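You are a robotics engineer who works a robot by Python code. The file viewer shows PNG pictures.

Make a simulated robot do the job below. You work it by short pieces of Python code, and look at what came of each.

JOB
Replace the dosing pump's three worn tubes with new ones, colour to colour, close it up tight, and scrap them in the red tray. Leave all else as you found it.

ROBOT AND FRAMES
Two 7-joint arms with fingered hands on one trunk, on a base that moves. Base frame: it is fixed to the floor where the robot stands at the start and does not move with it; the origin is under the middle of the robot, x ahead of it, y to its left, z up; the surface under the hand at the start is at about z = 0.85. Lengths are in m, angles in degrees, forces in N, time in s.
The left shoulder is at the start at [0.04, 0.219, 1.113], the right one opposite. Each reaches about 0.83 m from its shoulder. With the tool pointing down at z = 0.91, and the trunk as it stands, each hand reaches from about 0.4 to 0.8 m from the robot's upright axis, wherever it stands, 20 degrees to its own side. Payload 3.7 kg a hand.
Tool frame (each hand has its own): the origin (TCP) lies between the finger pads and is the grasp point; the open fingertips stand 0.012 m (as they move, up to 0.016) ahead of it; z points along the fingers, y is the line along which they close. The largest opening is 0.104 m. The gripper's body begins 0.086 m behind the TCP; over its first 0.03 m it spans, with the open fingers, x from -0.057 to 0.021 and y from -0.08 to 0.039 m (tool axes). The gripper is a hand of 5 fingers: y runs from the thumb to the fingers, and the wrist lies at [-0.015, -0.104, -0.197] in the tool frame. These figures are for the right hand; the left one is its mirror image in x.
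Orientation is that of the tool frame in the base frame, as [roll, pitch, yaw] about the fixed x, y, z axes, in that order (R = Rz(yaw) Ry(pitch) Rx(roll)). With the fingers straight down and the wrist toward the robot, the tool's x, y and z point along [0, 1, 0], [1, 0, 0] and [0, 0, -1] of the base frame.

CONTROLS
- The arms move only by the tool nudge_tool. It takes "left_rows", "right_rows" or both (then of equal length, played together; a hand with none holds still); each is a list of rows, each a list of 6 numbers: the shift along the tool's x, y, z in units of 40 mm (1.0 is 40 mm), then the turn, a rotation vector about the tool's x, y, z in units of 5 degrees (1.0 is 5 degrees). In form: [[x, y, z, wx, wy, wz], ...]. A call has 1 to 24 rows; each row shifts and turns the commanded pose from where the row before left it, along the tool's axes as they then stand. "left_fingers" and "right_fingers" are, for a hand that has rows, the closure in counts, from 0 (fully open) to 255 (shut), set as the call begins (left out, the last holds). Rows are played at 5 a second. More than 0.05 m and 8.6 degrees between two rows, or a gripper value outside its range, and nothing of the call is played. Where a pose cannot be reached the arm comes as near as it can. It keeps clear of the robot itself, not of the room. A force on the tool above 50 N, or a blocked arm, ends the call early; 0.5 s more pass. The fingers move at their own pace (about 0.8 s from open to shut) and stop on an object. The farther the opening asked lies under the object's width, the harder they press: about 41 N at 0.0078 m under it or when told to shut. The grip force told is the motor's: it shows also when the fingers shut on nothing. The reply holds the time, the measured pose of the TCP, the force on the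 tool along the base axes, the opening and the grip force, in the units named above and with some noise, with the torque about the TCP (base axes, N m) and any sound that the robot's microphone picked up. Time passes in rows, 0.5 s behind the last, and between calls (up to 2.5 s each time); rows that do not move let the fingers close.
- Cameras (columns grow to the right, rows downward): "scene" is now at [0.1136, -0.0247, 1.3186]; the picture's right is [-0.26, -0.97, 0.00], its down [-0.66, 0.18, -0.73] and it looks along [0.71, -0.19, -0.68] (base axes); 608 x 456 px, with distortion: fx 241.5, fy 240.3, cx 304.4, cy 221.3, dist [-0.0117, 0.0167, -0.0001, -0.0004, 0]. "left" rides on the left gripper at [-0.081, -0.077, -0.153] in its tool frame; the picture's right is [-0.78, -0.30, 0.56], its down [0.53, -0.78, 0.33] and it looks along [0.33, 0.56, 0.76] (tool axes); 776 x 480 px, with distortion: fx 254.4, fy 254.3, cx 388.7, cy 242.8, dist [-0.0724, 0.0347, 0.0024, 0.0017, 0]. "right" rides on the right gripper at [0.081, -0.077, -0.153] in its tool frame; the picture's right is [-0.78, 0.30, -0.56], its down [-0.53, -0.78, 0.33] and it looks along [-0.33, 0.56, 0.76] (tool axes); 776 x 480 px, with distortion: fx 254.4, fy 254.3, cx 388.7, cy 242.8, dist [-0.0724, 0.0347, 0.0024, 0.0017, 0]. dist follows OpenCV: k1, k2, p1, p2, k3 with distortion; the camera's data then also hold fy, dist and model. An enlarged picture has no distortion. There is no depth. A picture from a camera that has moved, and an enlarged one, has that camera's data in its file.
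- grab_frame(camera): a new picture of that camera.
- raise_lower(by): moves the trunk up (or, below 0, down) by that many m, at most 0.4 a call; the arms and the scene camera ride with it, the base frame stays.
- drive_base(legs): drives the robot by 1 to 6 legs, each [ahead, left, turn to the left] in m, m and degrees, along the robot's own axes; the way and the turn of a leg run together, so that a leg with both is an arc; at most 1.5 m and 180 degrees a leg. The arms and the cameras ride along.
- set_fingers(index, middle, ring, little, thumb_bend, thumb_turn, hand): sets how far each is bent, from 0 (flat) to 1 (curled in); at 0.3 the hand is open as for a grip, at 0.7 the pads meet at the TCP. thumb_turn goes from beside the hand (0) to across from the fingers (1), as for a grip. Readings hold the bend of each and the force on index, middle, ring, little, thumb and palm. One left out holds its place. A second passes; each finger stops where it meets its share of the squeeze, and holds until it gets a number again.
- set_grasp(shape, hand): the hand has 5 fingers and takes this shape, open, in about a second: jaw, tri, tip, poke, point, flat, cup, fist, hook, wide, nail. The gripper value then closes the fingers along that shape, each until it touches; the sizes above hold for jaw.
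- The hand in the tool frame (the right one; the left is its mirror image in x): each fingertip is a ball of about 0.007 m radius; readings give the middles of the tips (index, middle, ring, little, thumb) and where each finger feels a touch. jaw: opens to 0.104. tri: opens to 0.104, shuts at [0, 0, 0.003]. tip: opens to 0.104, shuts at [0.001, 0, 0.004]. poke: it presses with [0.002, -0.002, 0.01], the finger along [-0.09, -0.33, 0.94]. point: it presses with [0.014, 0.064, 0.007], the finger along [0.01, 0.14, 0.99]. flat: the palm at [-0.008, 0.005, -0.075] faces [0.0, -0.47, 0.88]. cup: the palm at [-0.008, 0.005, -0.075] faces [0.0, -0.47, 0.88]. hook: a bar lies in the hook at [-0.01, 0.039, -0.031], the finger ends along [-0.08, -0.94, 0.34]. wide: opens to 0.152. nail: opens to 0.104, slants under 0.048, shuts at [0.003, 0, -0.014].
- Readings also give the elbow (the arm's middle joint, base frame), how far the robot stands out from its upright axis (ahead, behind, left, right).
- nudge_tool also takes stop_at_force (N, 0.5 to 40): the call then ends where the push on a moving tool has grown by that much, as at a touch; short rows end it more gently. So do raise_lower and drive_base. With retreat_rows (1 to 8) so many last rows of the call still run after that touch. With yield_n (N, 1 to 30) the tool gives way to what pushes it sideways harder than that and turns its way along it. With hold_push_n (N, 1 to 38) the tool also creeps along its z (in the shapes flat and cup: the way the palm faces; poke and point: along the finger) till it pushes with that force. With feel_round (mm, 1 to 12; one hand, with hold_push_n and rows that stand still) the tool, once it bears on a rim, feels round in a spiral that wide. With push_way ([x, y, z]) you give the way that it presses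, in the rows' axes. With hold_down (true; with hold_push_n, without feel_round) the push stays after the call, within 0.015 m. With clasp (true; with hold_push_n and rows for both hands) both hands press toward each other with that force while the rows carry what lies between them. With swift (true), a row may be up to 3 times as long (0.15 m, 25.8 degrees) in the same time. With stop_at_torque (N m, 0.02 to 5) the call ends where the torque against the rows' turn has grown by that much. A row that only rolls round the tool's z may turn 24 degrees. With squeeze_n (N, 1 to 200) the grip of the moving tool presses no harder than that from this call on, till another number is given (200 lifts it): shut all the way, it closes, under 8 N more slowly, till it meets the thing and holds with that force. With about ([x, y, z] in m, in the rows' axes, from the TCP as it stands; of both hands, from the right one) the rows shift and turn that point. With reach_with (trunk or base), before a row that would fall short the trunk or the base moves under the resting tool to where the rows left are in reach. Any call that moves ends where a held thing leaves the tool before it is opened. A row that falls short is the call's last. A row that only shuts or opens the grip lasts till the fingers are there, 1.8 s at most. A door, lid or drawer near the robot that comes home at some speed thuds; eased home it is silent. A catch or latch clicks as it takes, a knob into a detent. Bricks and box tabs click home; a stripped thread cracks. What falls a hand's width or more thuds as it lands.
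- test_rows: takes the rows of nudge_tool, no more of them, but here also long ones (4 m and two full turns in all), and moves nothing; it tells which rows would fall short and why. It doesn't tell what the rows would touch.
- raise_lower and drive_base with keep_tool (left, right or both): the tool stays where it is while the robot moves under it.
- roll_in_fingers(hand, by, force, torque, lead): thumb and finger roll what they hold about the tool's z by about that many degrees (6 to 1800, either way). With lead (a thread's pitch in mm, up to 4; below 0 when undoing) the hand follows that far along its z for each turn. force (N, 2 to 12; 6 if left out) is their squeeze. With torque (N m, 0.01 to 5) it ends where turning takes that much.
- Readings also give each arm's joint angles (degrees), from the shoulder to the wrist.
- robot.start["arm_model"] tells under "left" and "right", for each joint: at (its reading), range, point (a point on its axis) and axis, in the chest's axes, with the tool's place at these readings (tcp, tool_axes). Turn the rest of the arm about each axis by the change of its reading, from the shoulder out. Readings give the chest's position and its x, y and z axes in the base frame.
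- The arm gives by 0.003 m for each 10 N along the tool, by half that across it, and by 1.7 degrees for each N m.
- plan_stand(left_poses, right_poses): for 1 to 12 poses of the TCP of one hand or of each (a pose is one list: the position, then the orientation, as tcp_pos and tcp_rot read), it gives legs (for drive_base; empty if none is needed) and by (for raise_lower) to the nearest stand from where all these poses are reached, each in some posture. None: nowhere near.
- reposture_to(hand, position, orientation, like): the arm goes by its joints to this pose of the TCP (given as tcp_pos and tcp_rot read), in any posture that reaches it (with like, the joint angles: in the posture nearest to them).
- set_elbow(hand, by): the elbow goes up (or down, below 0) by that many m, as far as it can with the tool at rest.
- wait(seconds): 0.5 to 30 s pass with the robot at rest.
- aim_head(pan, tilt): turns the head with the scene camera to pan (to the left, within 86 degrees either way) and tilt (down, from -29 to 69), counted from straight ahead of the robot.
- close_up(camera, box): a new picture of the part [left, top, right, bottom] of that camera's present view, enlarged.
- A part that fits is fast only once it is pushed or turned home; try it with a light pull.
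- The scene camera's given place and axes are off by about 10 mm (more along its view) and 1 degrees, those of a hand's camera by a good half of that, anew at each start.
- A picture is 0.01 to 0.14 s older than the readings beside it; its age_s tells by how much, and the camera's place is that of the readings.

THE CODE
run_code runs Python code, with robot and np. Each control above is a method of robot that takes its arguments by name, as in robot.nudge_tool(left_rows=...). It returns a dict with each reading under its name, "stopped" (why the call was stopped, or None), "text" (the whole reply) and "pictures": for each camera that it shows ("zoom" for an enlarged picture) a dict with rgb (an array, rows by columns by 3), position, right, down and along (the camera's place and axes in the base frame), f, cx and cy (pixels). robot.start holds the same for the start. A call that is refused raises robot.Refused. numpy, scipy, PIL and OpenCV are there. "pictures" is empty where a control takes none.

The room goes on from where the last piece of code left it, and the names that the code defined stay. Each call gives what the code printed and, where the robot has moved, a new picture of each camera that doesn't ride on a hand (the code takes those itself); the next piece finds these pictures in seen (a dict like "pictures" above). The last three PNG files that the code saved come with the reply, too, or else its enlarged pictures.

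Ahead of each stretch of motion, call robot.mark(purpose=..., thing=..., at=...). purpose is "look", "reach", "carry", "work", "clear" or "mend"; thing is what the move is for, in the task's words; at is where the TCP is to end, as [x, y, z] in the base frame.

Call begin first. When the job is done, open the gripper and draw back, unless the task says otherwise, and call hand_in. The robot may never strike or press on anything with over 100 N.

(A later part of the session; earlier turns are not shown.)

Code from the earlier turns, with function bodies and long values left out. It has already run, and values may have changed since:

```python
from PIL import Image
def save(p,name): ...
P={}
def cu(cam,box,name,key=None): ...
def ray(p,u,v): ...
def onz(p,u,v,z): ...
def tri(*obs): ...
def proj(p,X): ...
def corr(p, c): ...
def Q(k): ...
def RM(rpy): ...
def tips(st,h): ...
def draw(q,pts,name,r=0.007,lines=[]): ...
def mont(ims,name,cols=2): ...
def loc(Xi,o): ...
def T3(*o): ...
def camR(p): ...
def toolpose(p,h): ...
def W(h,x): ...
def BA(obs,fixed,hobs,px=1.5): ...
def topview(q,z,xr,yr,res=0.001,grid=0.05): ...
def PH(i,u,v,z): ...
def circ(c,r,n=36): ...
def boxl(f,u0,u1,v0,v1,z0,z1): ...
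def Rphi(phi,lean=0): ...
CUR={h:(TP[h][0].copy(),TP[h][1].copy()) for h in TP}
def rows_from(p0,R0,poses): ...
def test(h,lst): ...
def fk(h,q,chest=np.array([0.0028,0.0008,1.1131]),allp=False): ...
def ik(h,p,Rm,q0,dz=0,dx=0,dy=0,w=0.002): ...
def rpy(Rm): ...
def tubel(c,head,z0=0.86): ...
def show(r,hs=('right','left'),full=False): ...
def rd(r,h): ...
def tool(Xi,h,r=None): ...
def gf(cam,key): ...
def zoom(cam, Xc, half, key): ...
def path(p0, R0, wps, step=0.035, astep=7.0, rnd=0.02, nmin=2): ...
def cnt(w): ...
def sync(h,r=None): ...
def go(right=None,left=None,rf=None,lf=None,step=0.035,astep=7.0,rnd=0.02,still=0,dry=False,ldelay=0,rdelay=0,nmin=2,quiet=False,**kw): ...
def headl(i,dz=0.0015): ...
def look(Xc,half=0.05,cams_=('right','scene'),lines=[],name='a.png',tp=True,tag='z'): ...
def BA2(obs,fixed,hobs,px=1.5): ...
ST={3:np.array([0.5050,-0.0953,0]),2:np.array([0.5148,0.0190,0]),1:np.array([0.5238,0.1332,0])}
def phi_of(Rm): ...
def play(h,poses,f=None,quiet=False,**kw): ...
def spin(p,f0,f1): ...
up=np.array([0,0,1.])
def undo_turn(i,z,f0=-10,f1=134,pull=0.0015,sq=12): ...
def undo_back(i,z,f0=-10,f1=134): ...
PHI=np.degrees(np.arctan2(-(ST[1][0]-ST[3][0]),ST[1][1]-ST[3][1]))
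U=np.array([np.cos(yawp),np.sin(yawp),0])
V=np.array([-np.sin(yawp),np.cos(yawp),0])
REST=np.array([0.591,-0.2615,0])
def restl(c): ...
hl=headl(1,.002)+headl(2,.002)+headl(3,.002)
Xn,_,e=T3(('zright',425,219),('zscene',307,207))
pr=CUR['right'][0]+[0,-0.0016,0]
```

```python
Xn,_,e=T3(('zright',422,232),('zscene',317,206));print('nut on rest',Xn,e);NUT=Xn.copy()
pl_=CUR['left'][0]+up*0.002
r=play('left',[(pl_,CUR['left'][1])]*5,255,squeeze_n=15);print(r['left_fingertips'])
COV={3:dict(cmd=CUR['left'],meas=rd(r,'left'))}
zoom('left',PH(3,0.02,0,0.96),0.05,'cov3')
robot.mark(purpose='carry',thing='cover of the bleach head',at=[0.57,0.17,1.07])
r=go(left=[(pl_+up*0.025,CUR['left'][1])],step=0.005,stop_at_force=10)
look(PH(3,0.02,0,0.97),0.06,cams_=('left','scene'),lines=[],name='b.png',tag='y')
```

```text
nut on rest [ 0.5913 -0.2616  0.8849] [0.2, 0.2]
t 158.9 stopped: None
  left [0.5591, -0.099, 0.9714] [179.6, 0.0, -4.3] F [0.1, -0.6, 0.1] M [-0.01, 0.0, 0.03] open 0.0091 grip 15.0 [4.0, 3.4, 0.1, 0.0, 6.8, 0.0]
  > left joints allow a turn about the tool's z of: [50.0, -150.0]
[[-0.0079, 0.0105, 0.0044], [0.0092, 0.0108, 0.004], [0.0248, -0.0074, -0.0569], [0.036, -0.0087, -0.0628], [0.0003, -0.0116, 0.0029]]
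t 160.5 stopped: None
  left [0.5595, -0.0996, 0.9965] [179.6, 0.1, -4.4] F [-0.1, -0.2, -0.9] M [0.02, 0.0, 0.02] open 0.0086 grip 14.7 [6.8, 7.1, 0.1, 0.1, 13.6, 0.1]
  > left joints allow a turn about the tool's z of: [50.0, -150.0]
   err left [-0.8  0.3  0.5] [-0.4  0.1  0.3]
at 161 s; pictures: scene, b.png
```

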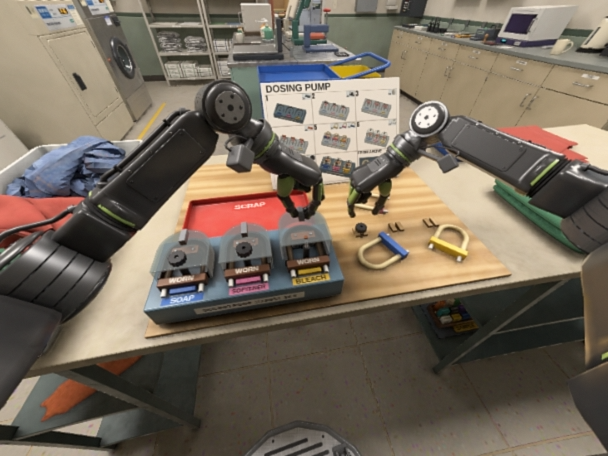

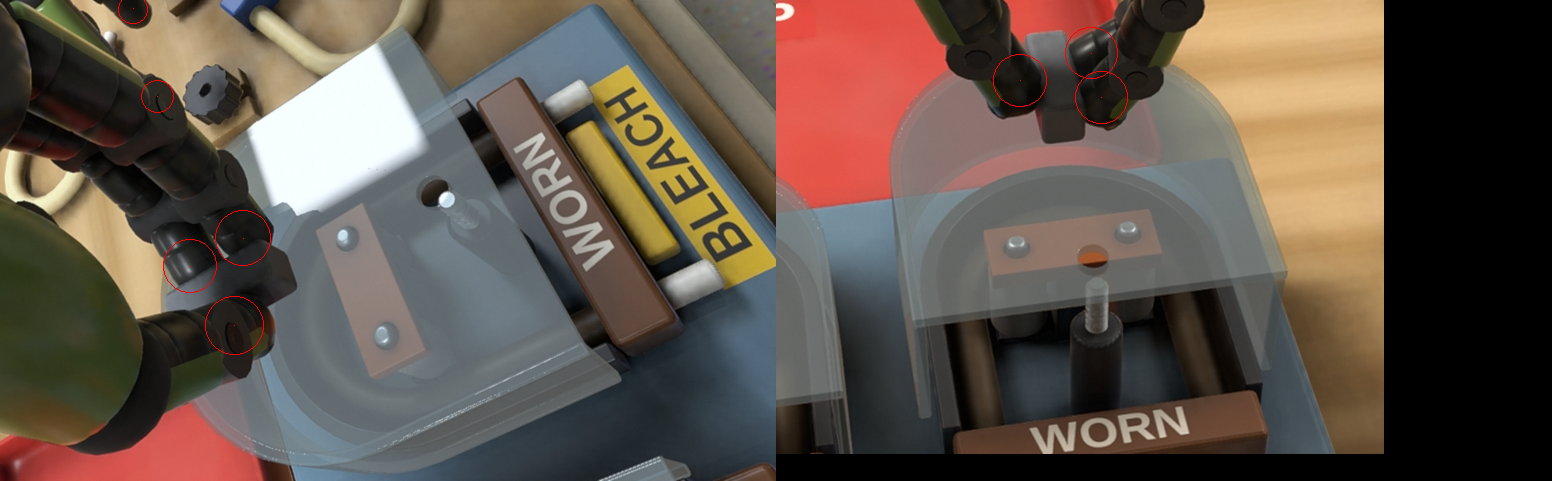

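```python
COV[3]['up']=CUR['left'];COV[3]['upmeas']=rd(r,'left');P['cov3up_s']=P['yscene'];P['cov3up_l']=P['yleft']
RL=CUR['left'][1];pl0=CUR['left'][0].copy()
WAIT=np.array([0.575,0.13,1.06])
wl=[(pl0+up*0.055,RL),(WAIT,RL)]
sync('right')
UB=-0.0228;VB=-0.020
wr=[(np.array([0.58,-0.25,1.0]),Rphi(70)),(PH(3,UB,VB-0.01,1.015),Rphi(PHI+8)),(PH(3,UB,VB,0.99),Rphi(PHI))]
go(right=wr,left=wl,dry=True,rdelay=2);
robot.mark(purpose='reach',thing='worn bleach tube',at=[float(a) for a in PH(3,UB,VB,0.935)])
r=go(right=wr,left=wl,rdelay=2,rf=cnt(0.028));print(r['right_joint angles'],r['right_fingertips'])
look(PH(3,0.01,0,0.935),0.06,cams_=('right','scene','left'),lines=hl,name='a.png')
```

```text
17 rows: ['every row is in reach']
t 165.1 stopped: None
  right [0.4811, -0.1158, 0.99] [179.9, -0.2, 85.4] F [-0.4, 0.0, 0.3] M [-0.06, -0.01, 0.0] open 0.0286 grip 0.1 [0.0, 0.0, 0.1, 0.0, 0.0, 0.0]
  left [0.574, 0.1323, 1.0589] [179.8, 0.0, -4.4] F [-0.9, 0.2, -0.6] M [-0.03, -0.03, 0.01] open 0.0076 grip 15.3 [6.9, 6.4, 0.0, 0.1, 13.2, 0.0]
  > left joints allow a turn about the tool's z of: [60.0, -230.0]
  > right joints allow a turn about the tool's z of: [120.0, -250.0]
   err right [ 0.5 -2.4  0. ] [ 0.2 -0.1  0.1]
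   err left [-1.   2.3 -1.1] [-0.2  0.   0.3]
[104.8, 47.3, -88.1, 136.4, 68.9, -93.5, 92.4] [[0.0007, 0.0214, 0.0038], [-0.0079, -0.0037, -0.0469], [-0.026, -0.0072, -0.0567], [-0.036, -0.0093, -0.0617], [-0.0002, -0.0214, 0.0034]]
at 165 s; pictures: scene, a.png
```

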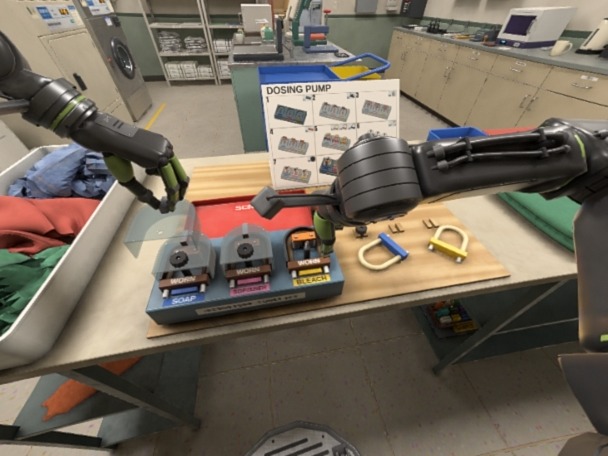

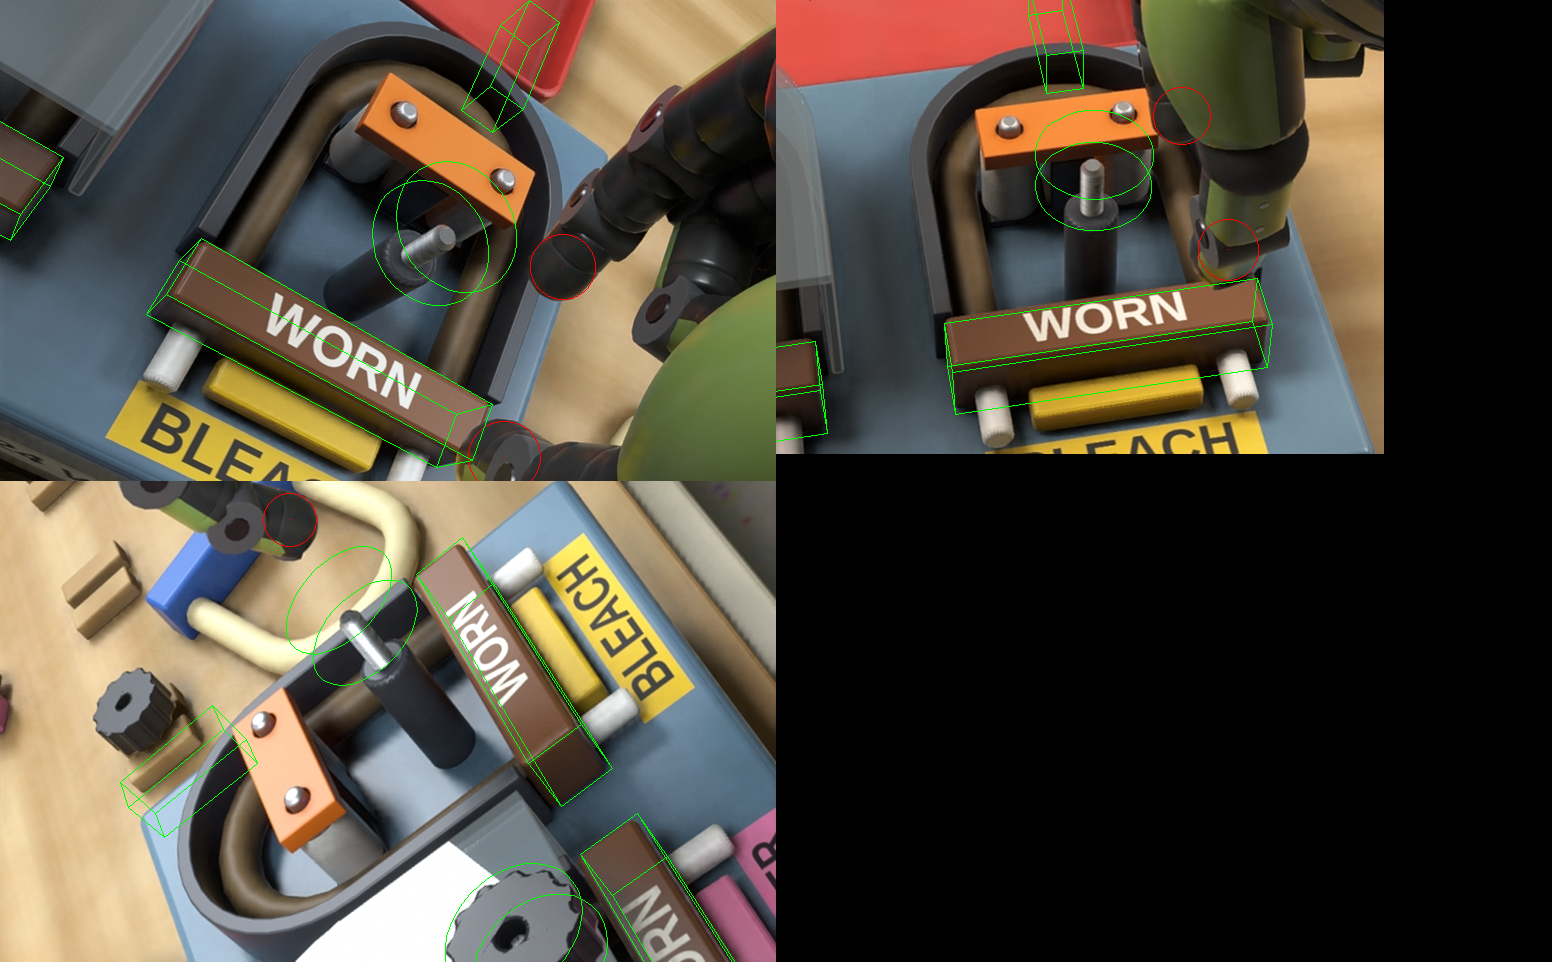

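```python
for k in ('right','scene','left'): P['o3'+k]=P['z'+k]
o3=ST[3]
def t3(*o):
    Xi,l,e=T3(*[('z'+k,u,v) for k,u,v in o]);return np.round(l*1000,1),e
print('stud',t3(('right',444,236),('scene',317,167),('left',350,137)))
print('plate BL',t3(('right',389,72),('scene',200,111),('left',292,371)))
print('plate FL',t3(('right',359,120),('scene',208,155),('left',339,331)))
print('plate FR',t3(('right',521,222),('left',286,208)))
print('plate BR',t3(('right',534,173),('left',232,242)))
print('wall L',t3(('right',188,232),('scene',162,315),('left',524,291)))
print('wall R',t3(('right',503,402),('left',405,98)))
print('bridge BL',t3(('right',203,238),('scene',170,323),('left',525,281)))
print('bridge BR',t3(('right',492,402),('scene',478,280),('left',416,95)))
def ul(i,r,z,u0=-0.0145,uc=0.037):
    return [PH(i,u0,r,z)]+[PH(i,uc+r*np.sin(t),r*np.cos(t),z) for t in np.linspace(0,np.pi,19)]+[PH(i,u0,-r,z)]
ls=[ul(3,0.0385,0.94),ul(3,0.0425,0.94),ul(3,0.0318,0.9235),circ(PH(3,0,0,0.9545),0.0065)]
mont([draw(Q('z'+k),[],None,lines=ls) for k in ('right','scene','left')],'a.png')
```

```text
stud (array([  0.2,   0.1, 970. ]), [0.7, 0.6, 0.2])
plate BL (array([ 45.9,  23.9, 945.7]), [0.5, 1.5, 1.6])
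plate FL (array([ 29.4,  24.2, 945.9]), [1.0, 1.4, 0.5])
plate FR (array([ 28.4, -25.7, 946.4]), [0.6, 0.6])
plate BR (array([ 43.8, -23.8, 949.2]), [0.8, 0.8])
wall L (array([-13.9,  43.3, 937.1]), [1.8, 1.3, 0.7])
wall R (array([-12. , -44.8, 934.2]), [0.2, 0.2])
bridge BL (array([-14.8,  40.6, 936.5]), [0.1, 0.3, 0.3])
bridge BR (array([-14.9, -40.3, 936.2]), [0.5, 0.6, 0.1])
at 165 s; pictures: a.png
```

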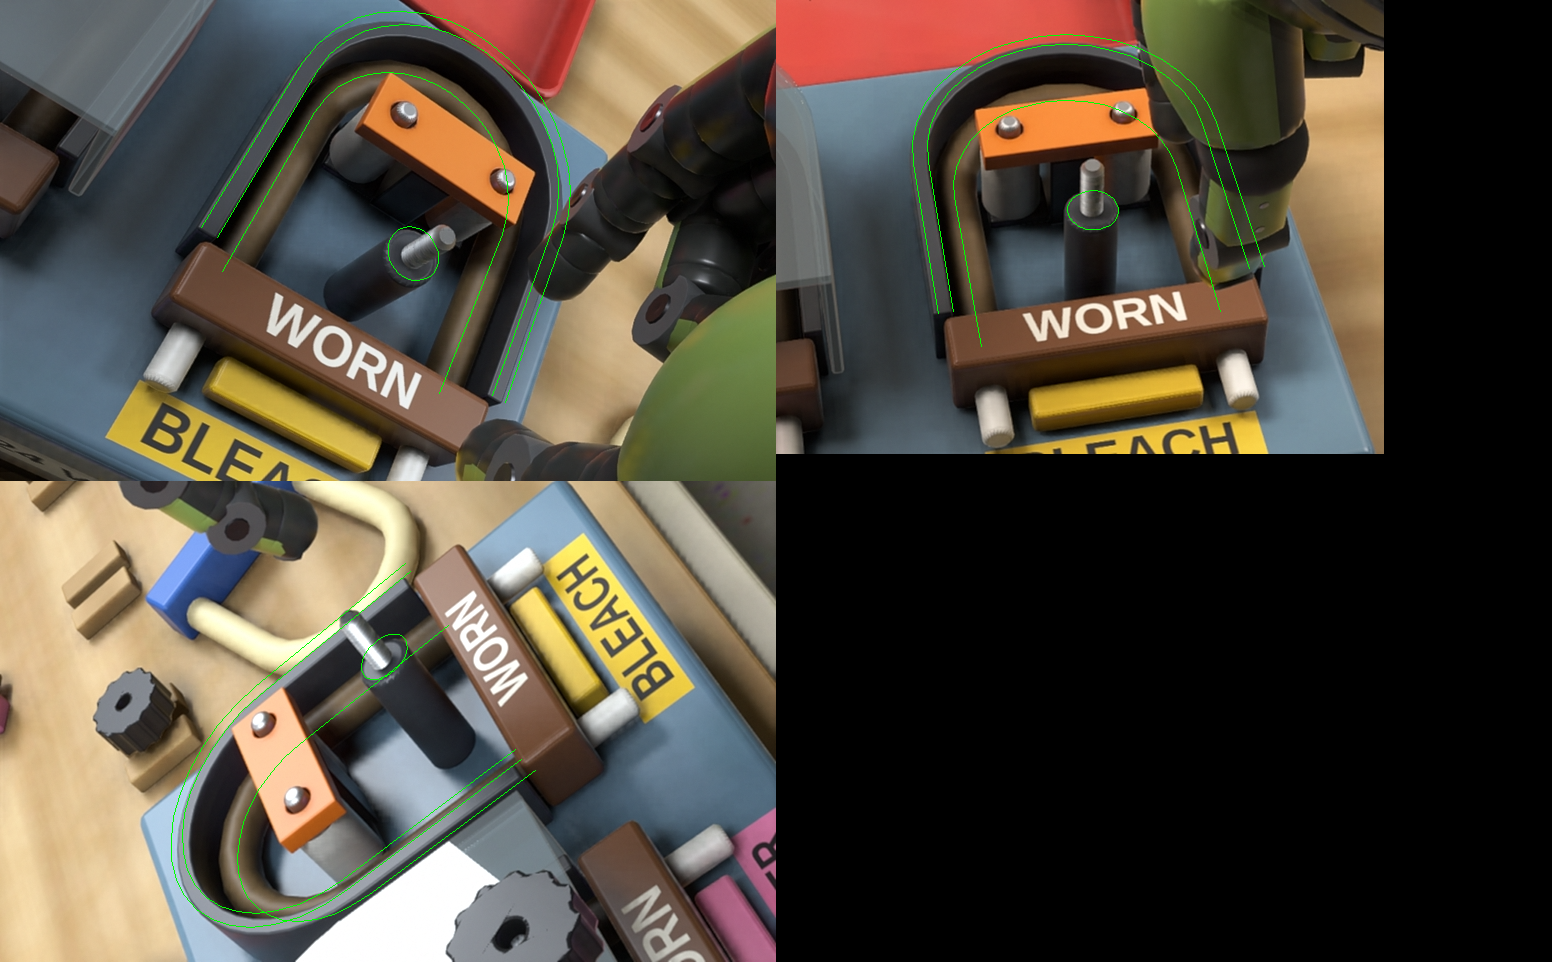

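```python
sync('right');UB=-0.0227;VB=-0.0195
r=go(right=[(PH(3,UB,VB,0.955),Rphi(PHI))],rf=cnt(0.025),step=0.02)
sync('right')
r=go(right=[(PH(3,UB,VB,0.9355),Rphi(PHI))],step=0.005,stop_at_force=2.5);print(r['right_fingertips'])
look(PH(3,-0.02,-0.01,0.935),0.04,cams_=('right','scene','left'),lines=[],name='a.png')
```

```text
t 166.2 stopped: None
  right [0.4812, -0.1134, 0.9546] [-180.0, 0.4, 85.5] F [0.0, 0.0, -0.3] M [0.01, 0.02, -0.01] open 0.0269 grip 0.1 [0.0, 0.0, 0.0, 0.0, 0.1, 0.0]
  > right joints allow a turn about the tool's z of: [110.0, -250.0]
   err right [ 0.4 -0.5 -0.4] [-0.4  0.   0.2]
t 167.6 stopped: None
  right [0.4798, -0.1115, 0.9355] [-180.0, -0.2, 85.1] F [1.1, -0.3, -0.3] M [0.03, -0.03, 0.02] open 0.0269 grip 0.1 [0.0, 0.1, 0.0, 0.0, 0.0, 0.0]
  > right joints allow a turn about the tool's z of: [80.0, -250.0]
   err right [-1.   1.4  0. ] [ 0.2 -0.  -0.2]
[[0.0013, 0.0201, 0.0036], [-0.0085, -0.0044, -0.0469], [-0.0246, -0.0075, -0.0554], [-0.036, -0.0093, -0.0617], [0.0002, -0.0204, 0.003]]
at 168 s; pictures: scene, a.png
```

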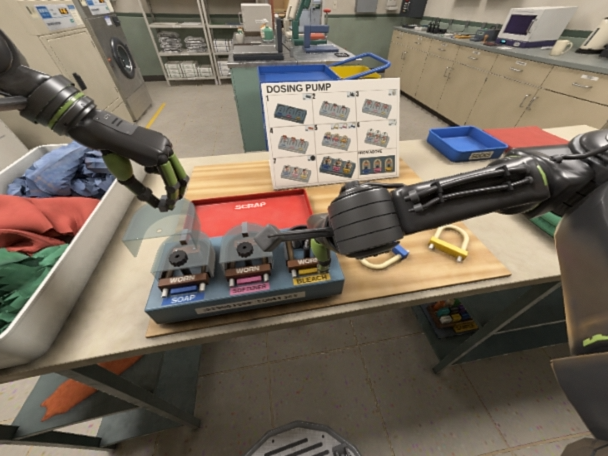

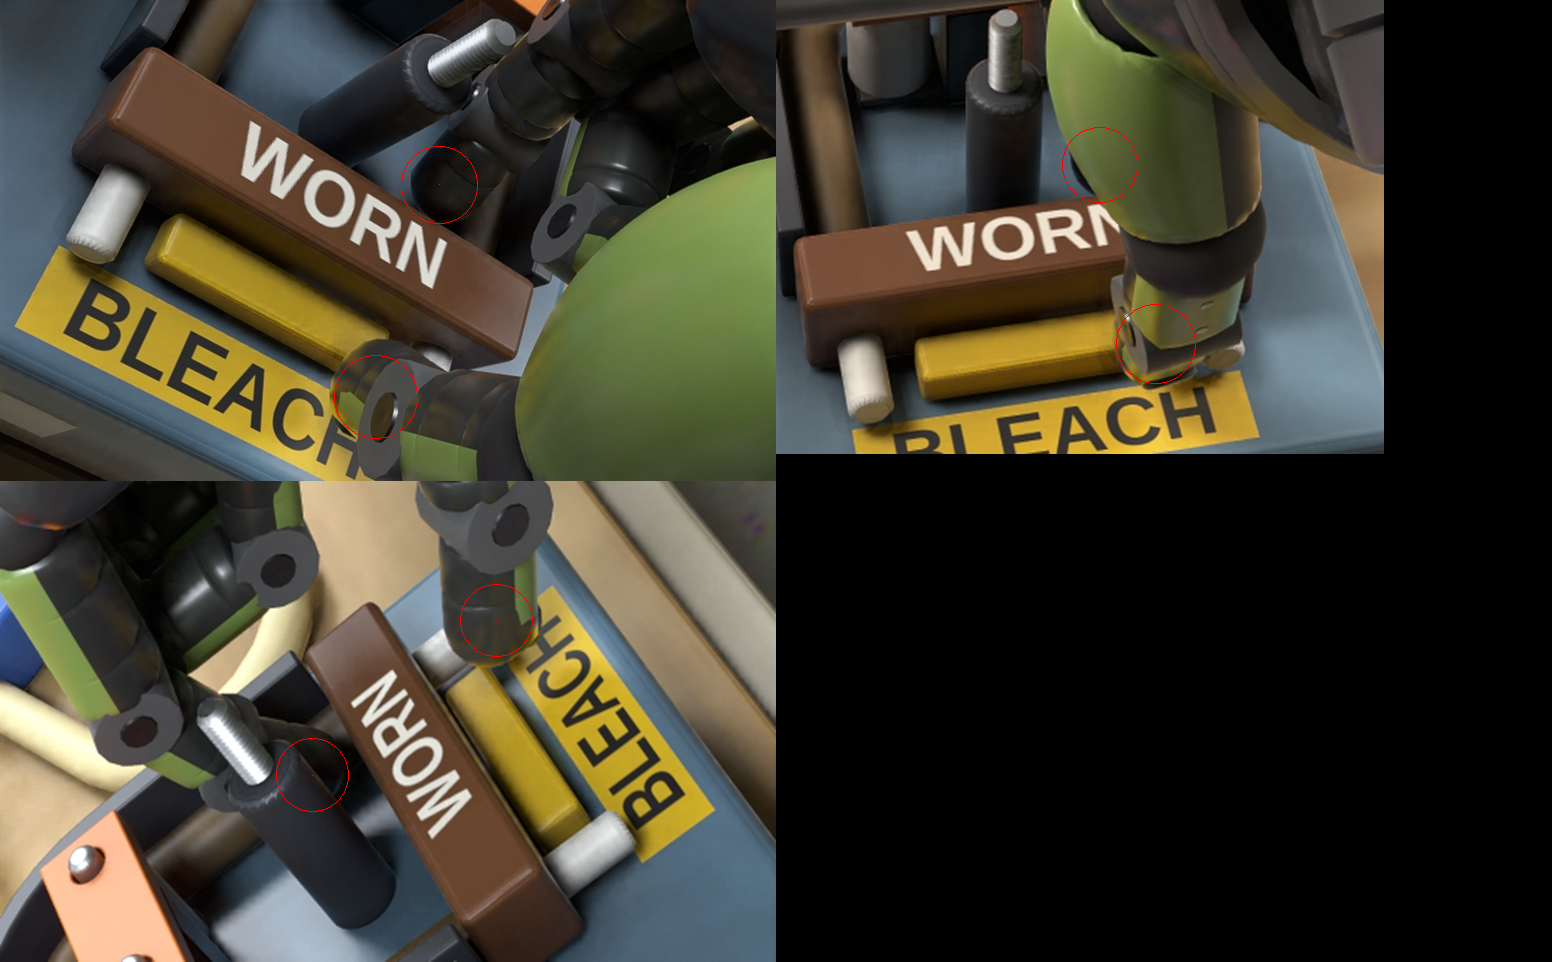

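```python
r=play('right',[CUR['right']]*3,255,squeeze_n=22);print(r['right_fingertips'])
GR3=dict(cmd=CUR['right'],meas=rd(r,'right'))
zoom('right',PH(3,0.0,0,0.935),0.055,'g3a')
robot.mark(purpose='carry',thing='worn bleach tube',at=[0.68,-0.13,0.885])
r=go(right=[(CUR['right'][0]+up*0.012,CUR['right'][1])],step=0.003,stop_at_force=12);print(r['right_fingertips'])
look(PH(3,0.01,0,0.94),0.055,cams_=('right','scene','left'),lines=[],name='a.png')
```

```text
t 169.5 stopped: None
  right [0.4801, -0.1117, 0.9351] [180.0, -0.2, 84.8] F [-0.1, -1.5, 1.0] M [0.01, -0.01, -0.11] open 0.0114 grip 21.7 [21.0, 0.0, 0.0, 0.0, 20.2, 0.1]
  > right joints allow a turn about the tool's z of: [80.0, -250.0]
[[0.0004, 0.0117, 0.0027], [-0.008, -0.0042, -0.055], [-0.0254, -0.007, -0.063], [-0.0357, -0.008, -0.0683], [0.0006, -0.0143, 0.0032]]
t 171.1 stopped: None
  right [0.4796, -0.1112, 0.9479] [179.9, 0.0, 85.0] F [-0.4, 0.6, -1.1] M [-0.01, 0.02, -0.02] open 0.0113 grip 21.9 [19.9, 0.0, 0.1, 0.0, 19.9, 0.0]
  > right joints allow a turn about the tool's z of: [80.0, -250.0]
   err right [-1.2  1.7  0.4] [-0.  -0.1 -0.3]
[[0.0013, 0.0132, 0.0042], [-0.0082, -0.0028, -0.0586], [-0.0253, -0.0057, -0.0649], [-0.0367, -0.0044, -0.0698], [0.0008, -0.0121, 0.002]]
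at 171 s; pictures: scene, a.png
```

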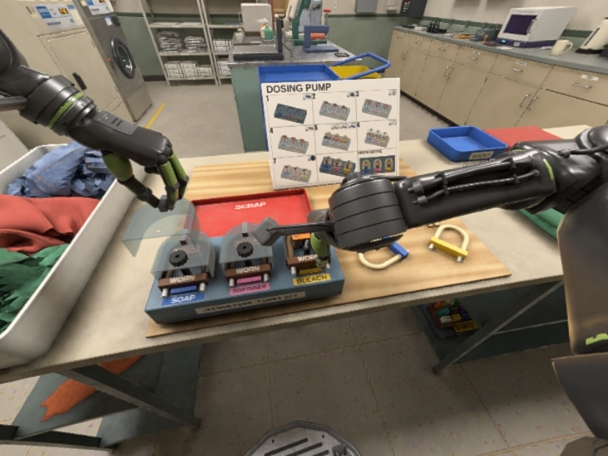

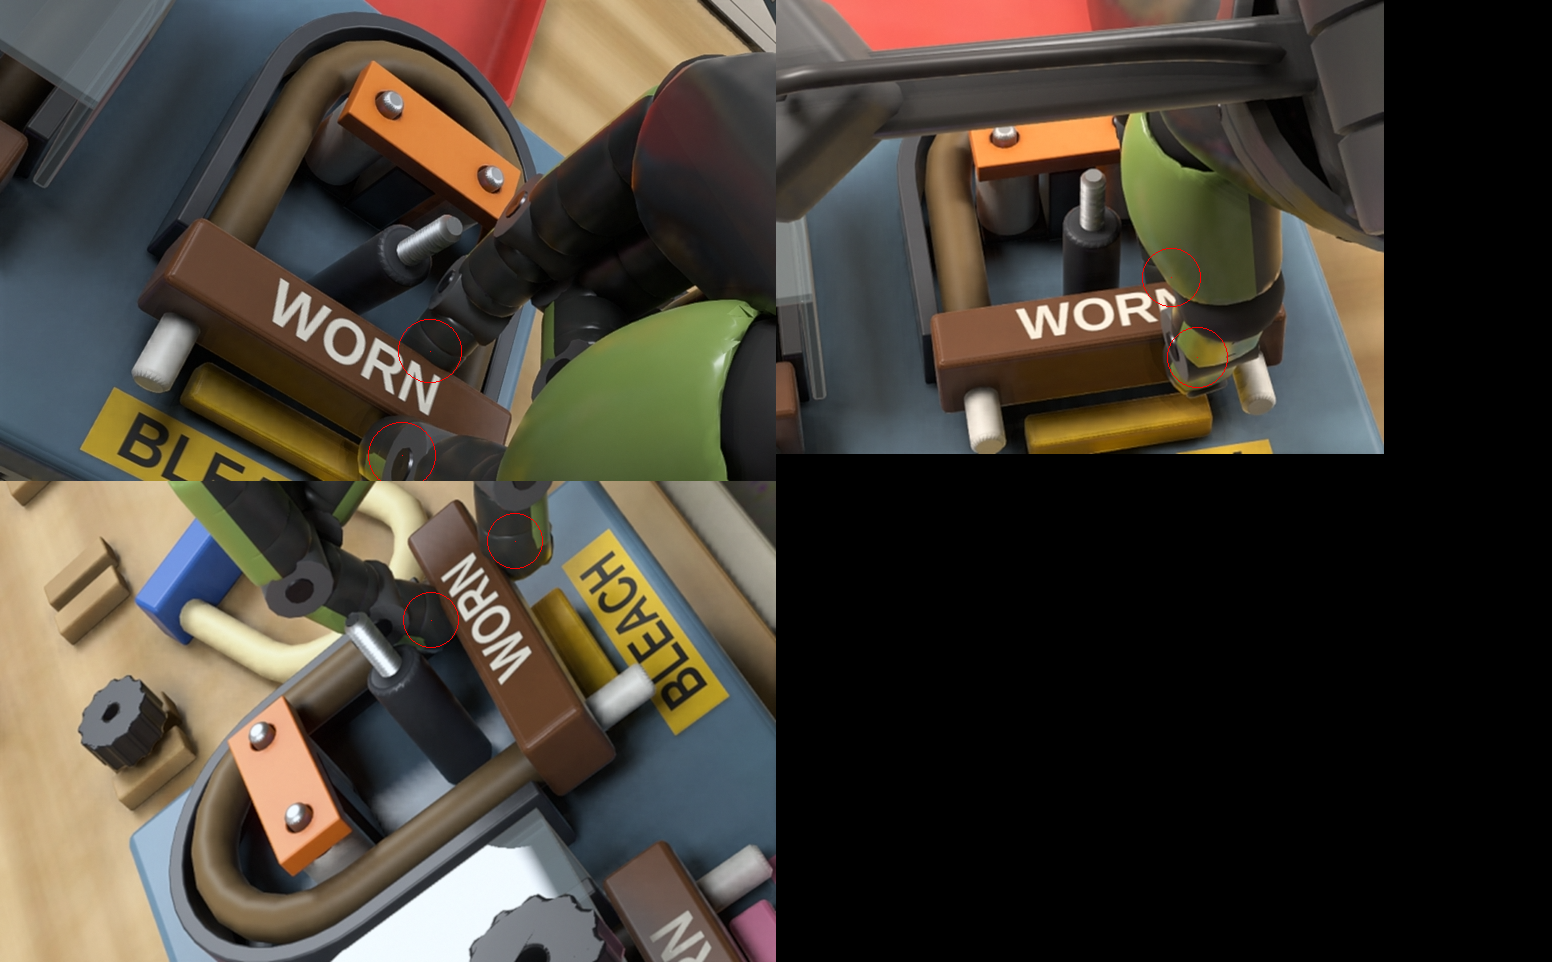

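```python
r=go(right=[(CUR['right'][0]+up*0.028,CUR['right'][1])],step=0.005,stop_at_force=4)
for a,b in [((427,192),(197,43)),((456,263),(97,68)),((622,71),(349,174)),((738,128),(307,227))]:
    print(T3(('L0b',*a),('R0',*b)))
look(PH(3,0.02,0,0.96),0.065,cams_=('right','left'),lines=[],name='a.png')
```

```text
t 173.1 stopped: None
  right [0.4805, -0.1137, 0.9754] [-180.0, 0.0, 84.9] F [-1.4, -0.6, -0.7] M [0.0, 0.01, 0.0] open 0.0116 grip 21.5 [19.9, 0.0, 0.0, 0.0, 19.8, 0.0]
  > right joints allow a turn about the tool's z of: [120.0, -250.0]
   err right [-0.3 -0.8 -0.1] [ 0.   0.  -0.4]
(array([0.808 , 0.1559, 0.8808]), array([0.2814, 0.2752, 0.8808]), [0.2, 0.2])
(array([0.6588, 0.1695, 0.882 ]), array([0.1316, 0.2766, 0.882 ]), [1.0, 1.0])
(array([ 0.7869, -0.1682,  0.8723]), array([ 0.287 , -0.0496,  0.8723]), [3.2, 3.2])
(array([ 0.6309, -0.1543,  0.8795]), array([ 0.1303, -0.0485,  0.8795]), [4.1, 4.1])
at 173 s; pictures: scene, a.png
```

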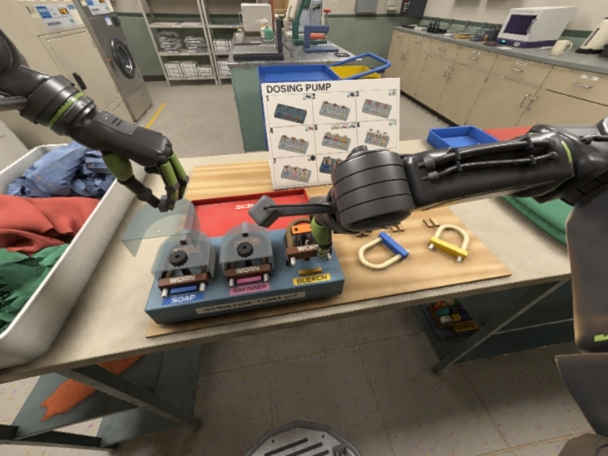

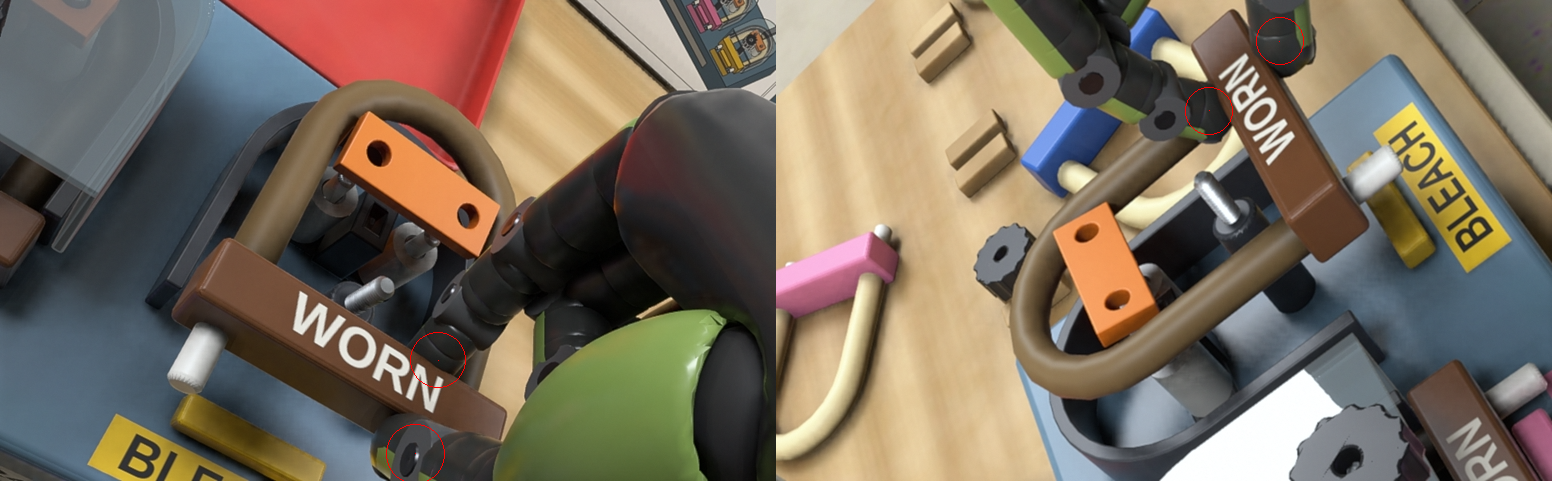

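```python
for c in ('right','left','scene'):
    zoom(c,PH(3,0.038,0,0.958),0.036,'m'+c)
save(P['mright'],'a.png');save(P['mleft'],'b.png');save(P['mscene'],'c.png')
print(P['mright']['position'],P['mleft']['position'])
```

```text
[ 0.411  -0.0231  1.129 ] [0.4976 0.2152 1.2125]
at 173 s; pictures: a.png, b.png, c.png
```

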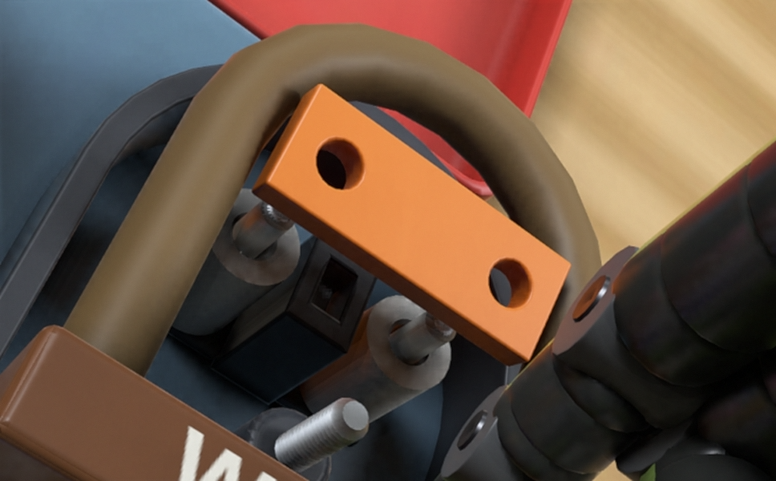

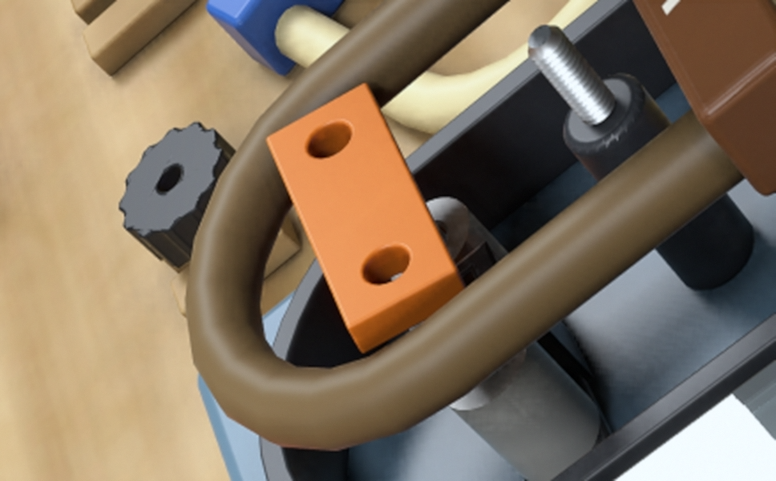

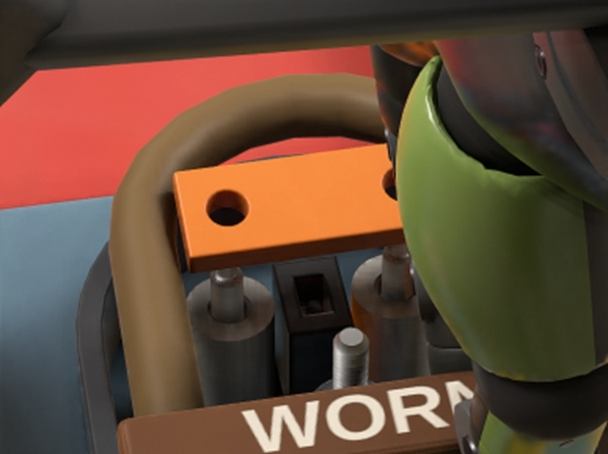

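```python
def tm(*o):
    Xi,l,e=T3(*[('m'+k,u,v) for k,u,v in o]);return np.round(l*1000,1),e
print('hole L',tm(('right',340,164),('left',386,263),('scene',228,207)))
print('hole R',tm(('right',511,283),('left',329,139)))
print('BL',tm(('right',319,84),('left',348,326),('scene',174,171)))
print('FL',tm(('right',262,176),('left',458,274),('scene',188,255)))
print('BR',tm(('right',571,264),('left',267,138)))
print('FR',tm(('right',530,361),('left',364,83)))
print('FL bot',tm(('right',252,192),('left',465,290),('scene',191,273)))
print('stud',tm(('right',354,415),('left',545,39),('scene',351,339)))
print('pin L',tm(('right',276,208),('scene',227,272)))
print('pin R',tm(('right',440,322),('scene',398,252)))
for z in (0.949,0.951): 
    print([np.round(loc(onz(Q(k),u,v,z),o3)*1000,1) for k,u,v in [('mright',276,208),('mright',440,322),('mscene',227,272),('o3right',403,112),('o3right',503,179),('o3left',263,241),('o3left',297,316),('o3scene',233,125),('o3scene',348,110)]])
print('bridge BL',t3(('right',226,237),('left',1294-776,203)),'FR',t3(('right',508,457),('left',1231-776,10)))
def ul2(i,r,z,du=0,dv=0,u0=-0.0145,uc=0.037):
    return [PH(i,u0+du,r+dv,z)]+[PH(i,uc+du+r*np.sin(t),dv+r*np.cos(t),z) for t in np.linspace(0,np.pi,19)]+[PH(i,u0+du,dv-r,z)]
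ls=[ul2(3,0.032,0.9635)]
mont([draw(Q('m'+k),[PH(3,0.037+0.032*np.sin(t),0.032*np.cos(t),0.9635) for t in np.linspace(0,np.pi,7)],None,r=0.0055,lines=ls) for k in ('right','scene','left')],'a.png')
```

```text
hole L (array([ 36.1,  15.7, 969. ]), [0.5, 0.3, 0.3])
hole R (array([ 36.5, -15.4, 969.2]), [0.2, 0.2])
BL (array([ 44.4,  23.9, 971. ]), [0.6, 0.3, 0.3])
FL (array([ 27.9,  24.3, 966.6]), [0.6, 0.1, 0.6])
BR (array([ 45. , -23.1, 971. ]), [0.2, 0.2])
FR (array([ 28.5, -23.9, 966.7]), [0.3, 0.3])
FL bot (array([ 28.5,  23.5, 962.1]), [0.6, 0.7, 0.5])
stud (array([  0.8,   0.7, 970.5]), [0.4, 0.2, 0.3])
pin L (array([ 40.2,  15.7, 947.3]), [0.6, 0.6])
pin R (array([ 38.5, -15.8, 949. ]), [0.2, 0.2])
[array([ 38.3,  16.6, 949. ]), array([ 38.1, -15.6, 949. ]), array([ 39.3,  15.4, 949. ]), array([ 35.5,  16.1, 949. ]), array([ 35.6, -15.7, 949. ]), array([ 36.6, -17.1, 949. ]), array([ 36.6,  14.4, 949. ]), array([ 38.1,  15.8, 949. ]), array([ 38.1, -16.1, 949. ])]
[array([ 36.8,  17.1, 951. ]), array([ 36.6, -14.7, 951. ]), array([ 37.4,  15.7, 951. ]), array([ 34.1,  16.6, 951. ]), array([ 34.2, -14.9, 951. ]), array([ 36.1, -14.5, 951. ]), array([ 36. ,  16.7, 951. ]), array([ 36.3,  16.1, 951. ]), array([ 36.2, -15.6, 951. ])]
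bridge BL (array([-17. ,  42.6, 980.1]), [0.4, 0.4]) FR (array([-27.4, -41.1, 977.2]), [1.7, 1.7])
at 173 s; pictures: a.png
```

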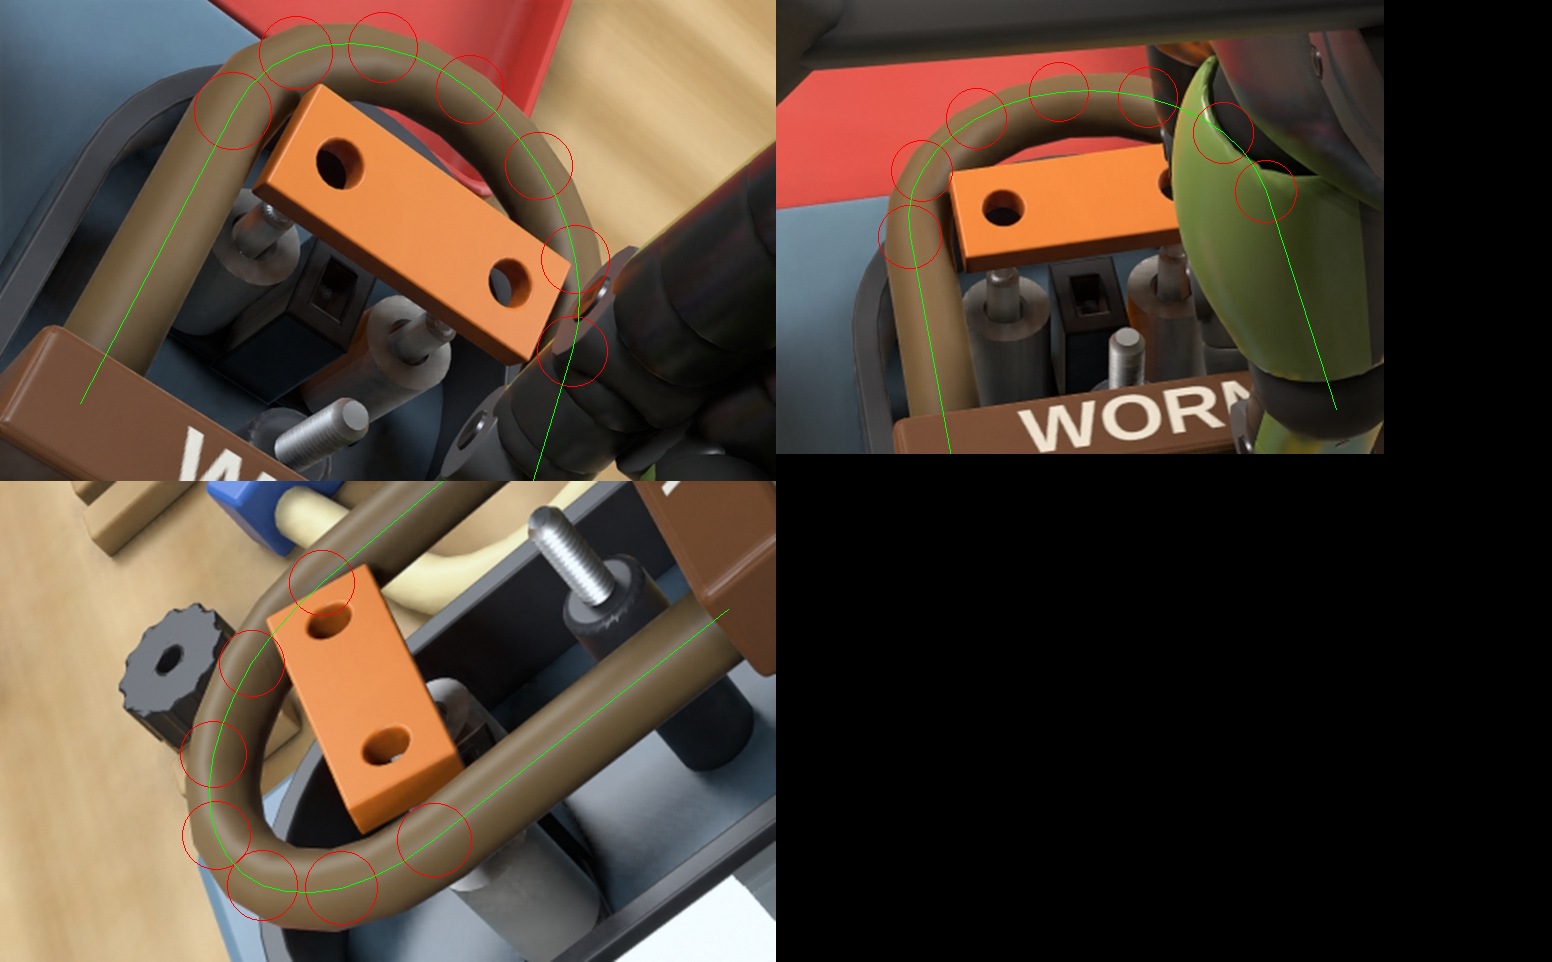

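```python
robot.mark(purpose='mend',thing='rotor plate of the bleach head',at=[0.4805,-0.1137,0.950])
r=go(right=[(CUR['right'][0]-up*0.011,CUR['right'][1])],step=0.002,stop_at_force=3)
for c in ('right','left','scene'): zoom(c,PH(3,0.038,0,0.950),0.036,'m'+c)
mont([Image.fromarray(P['m'+k]['rgb']) for k in ('right','scene','left')],'a.png')
```

```text
t 174.8 stopped: None
  right [0.4795, -0.112, 0.9652] [179.9, 0.0, 85.0] F [0.9, 0.1, -0.9] M [-0.03, 0.03, 0.0] open 0.0116 grip 21.5 [20.0, 0.0, 0.0, 0.0, 19.9, 0.0]
  > right joints allow a turn about the tool's z of: [120.0, -250.0]
   err right [-1.3  0.9  0.7] [-0.  -0.1 -0.3]
at 175 s; pictures: scene, a.png
```

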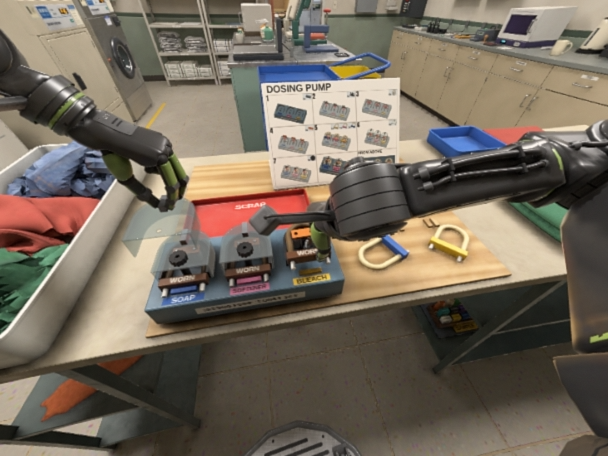

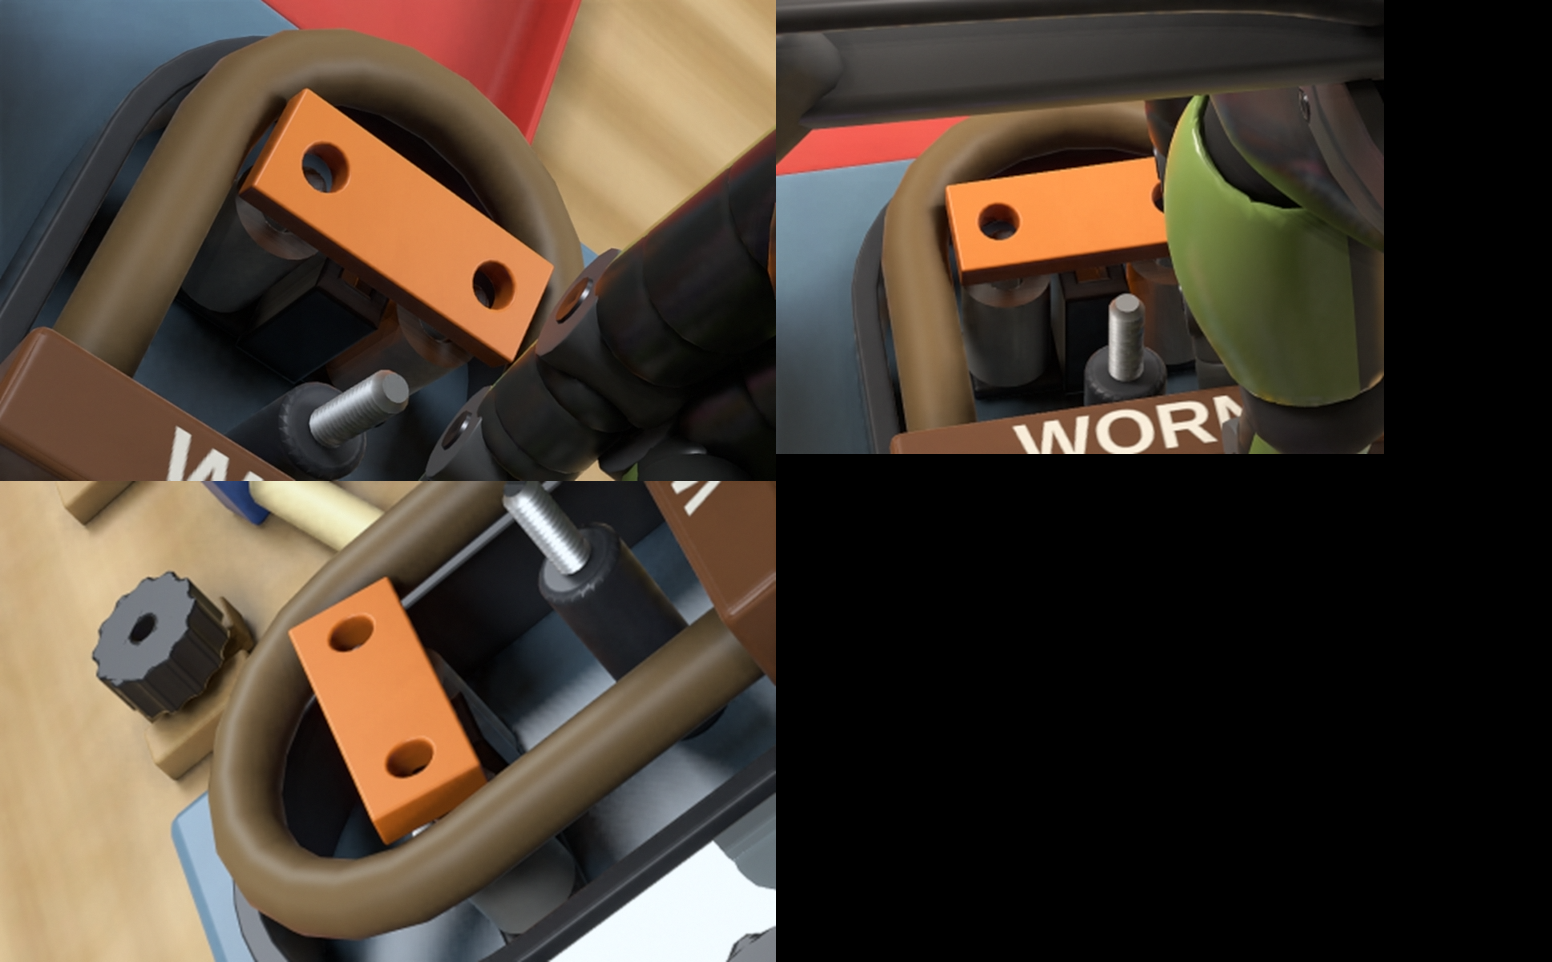

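```python
print('hole L',tm(('right',325,167),('left',410,757-481),('scene',998-776,221)))
print('hole R',tm(('right',494,285),('left',351,633-481)))
print('BL',tm(('right',306,88),('left',370,820-481),('scene',946-776,185)))
print('FL',tm(('right',250,182),('left',478,767-481),('scene',961-776,270)))
print('stud',tm(('right',394,387),('scene',1126-776,303)))
print(P['mright']['position'],P['mleft']['position'],P['mscene']['position'])
# pins from the previous set, for comparison
print(onz(Q('mscene'),1126-776,303,0.9705)-ST[3],onz(Q('mright'),394,387,0.9705)-ST[3])
```

```text
hole L (array([ 35.4,  16.8, 958.1]), [0.3, 0.0, 0.3])
hole R (array([ 36. , -14.6, 958.2]), [0.2, 0.2])
BL (array([ 44.1,  24.7, 959.9]), [0.1, 0.2, 0.3])
FL (array([ 27.4,  24.8, 955.5]), [0.4, 0.1, 0.4])
stud (array([  2.3,   0.1, 969.6]), [0.4, 0.4])
[ 0.4107 -0.0227  1.1179] [0.4976 0.2153 1.2125] [ 0.2024 -0.0005  1.3182]
[0.0011 0.0003 0.9705] [0.0021 0.     0.9705]
at 175 s; pictures: none, as the robot has not moved
```

```python
p0,R0=CUR['right'];d=U*0.0012-V*0.0008
r=play('right',[(p0+d*0.7-up*0.001,R0),(p0+d-up*0.002,R0)]+[(p0+d-up*z,R0) for z in np.arange(0.004,0.0161,0.002)],stop_at_force=3)
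for c in ('right','left','scene'): zoom(c,PH(3,0.038,0,0.945),0.036,'m'+c)
mont([Image.fromarray(P['m'+k]['rgb']) for k in ('right','scene','left')],'a.png')
```

```text
t 177.0 stopped: None
  right [0.4817, -0.1108, 0.9494] [179.9, 0.0, 85.0] F [0.4, 0.4, -0.5] M [-0.04, 0.02, 0.0] open 0.0116 grip 21.6 [20.0, 0.0, 0.0, 0.1, 19.9, 0.0]
  > right joints allow a turn about the tool's z of: [80.0, -250.0]
at 177 s; pictures: scene, a.png
```

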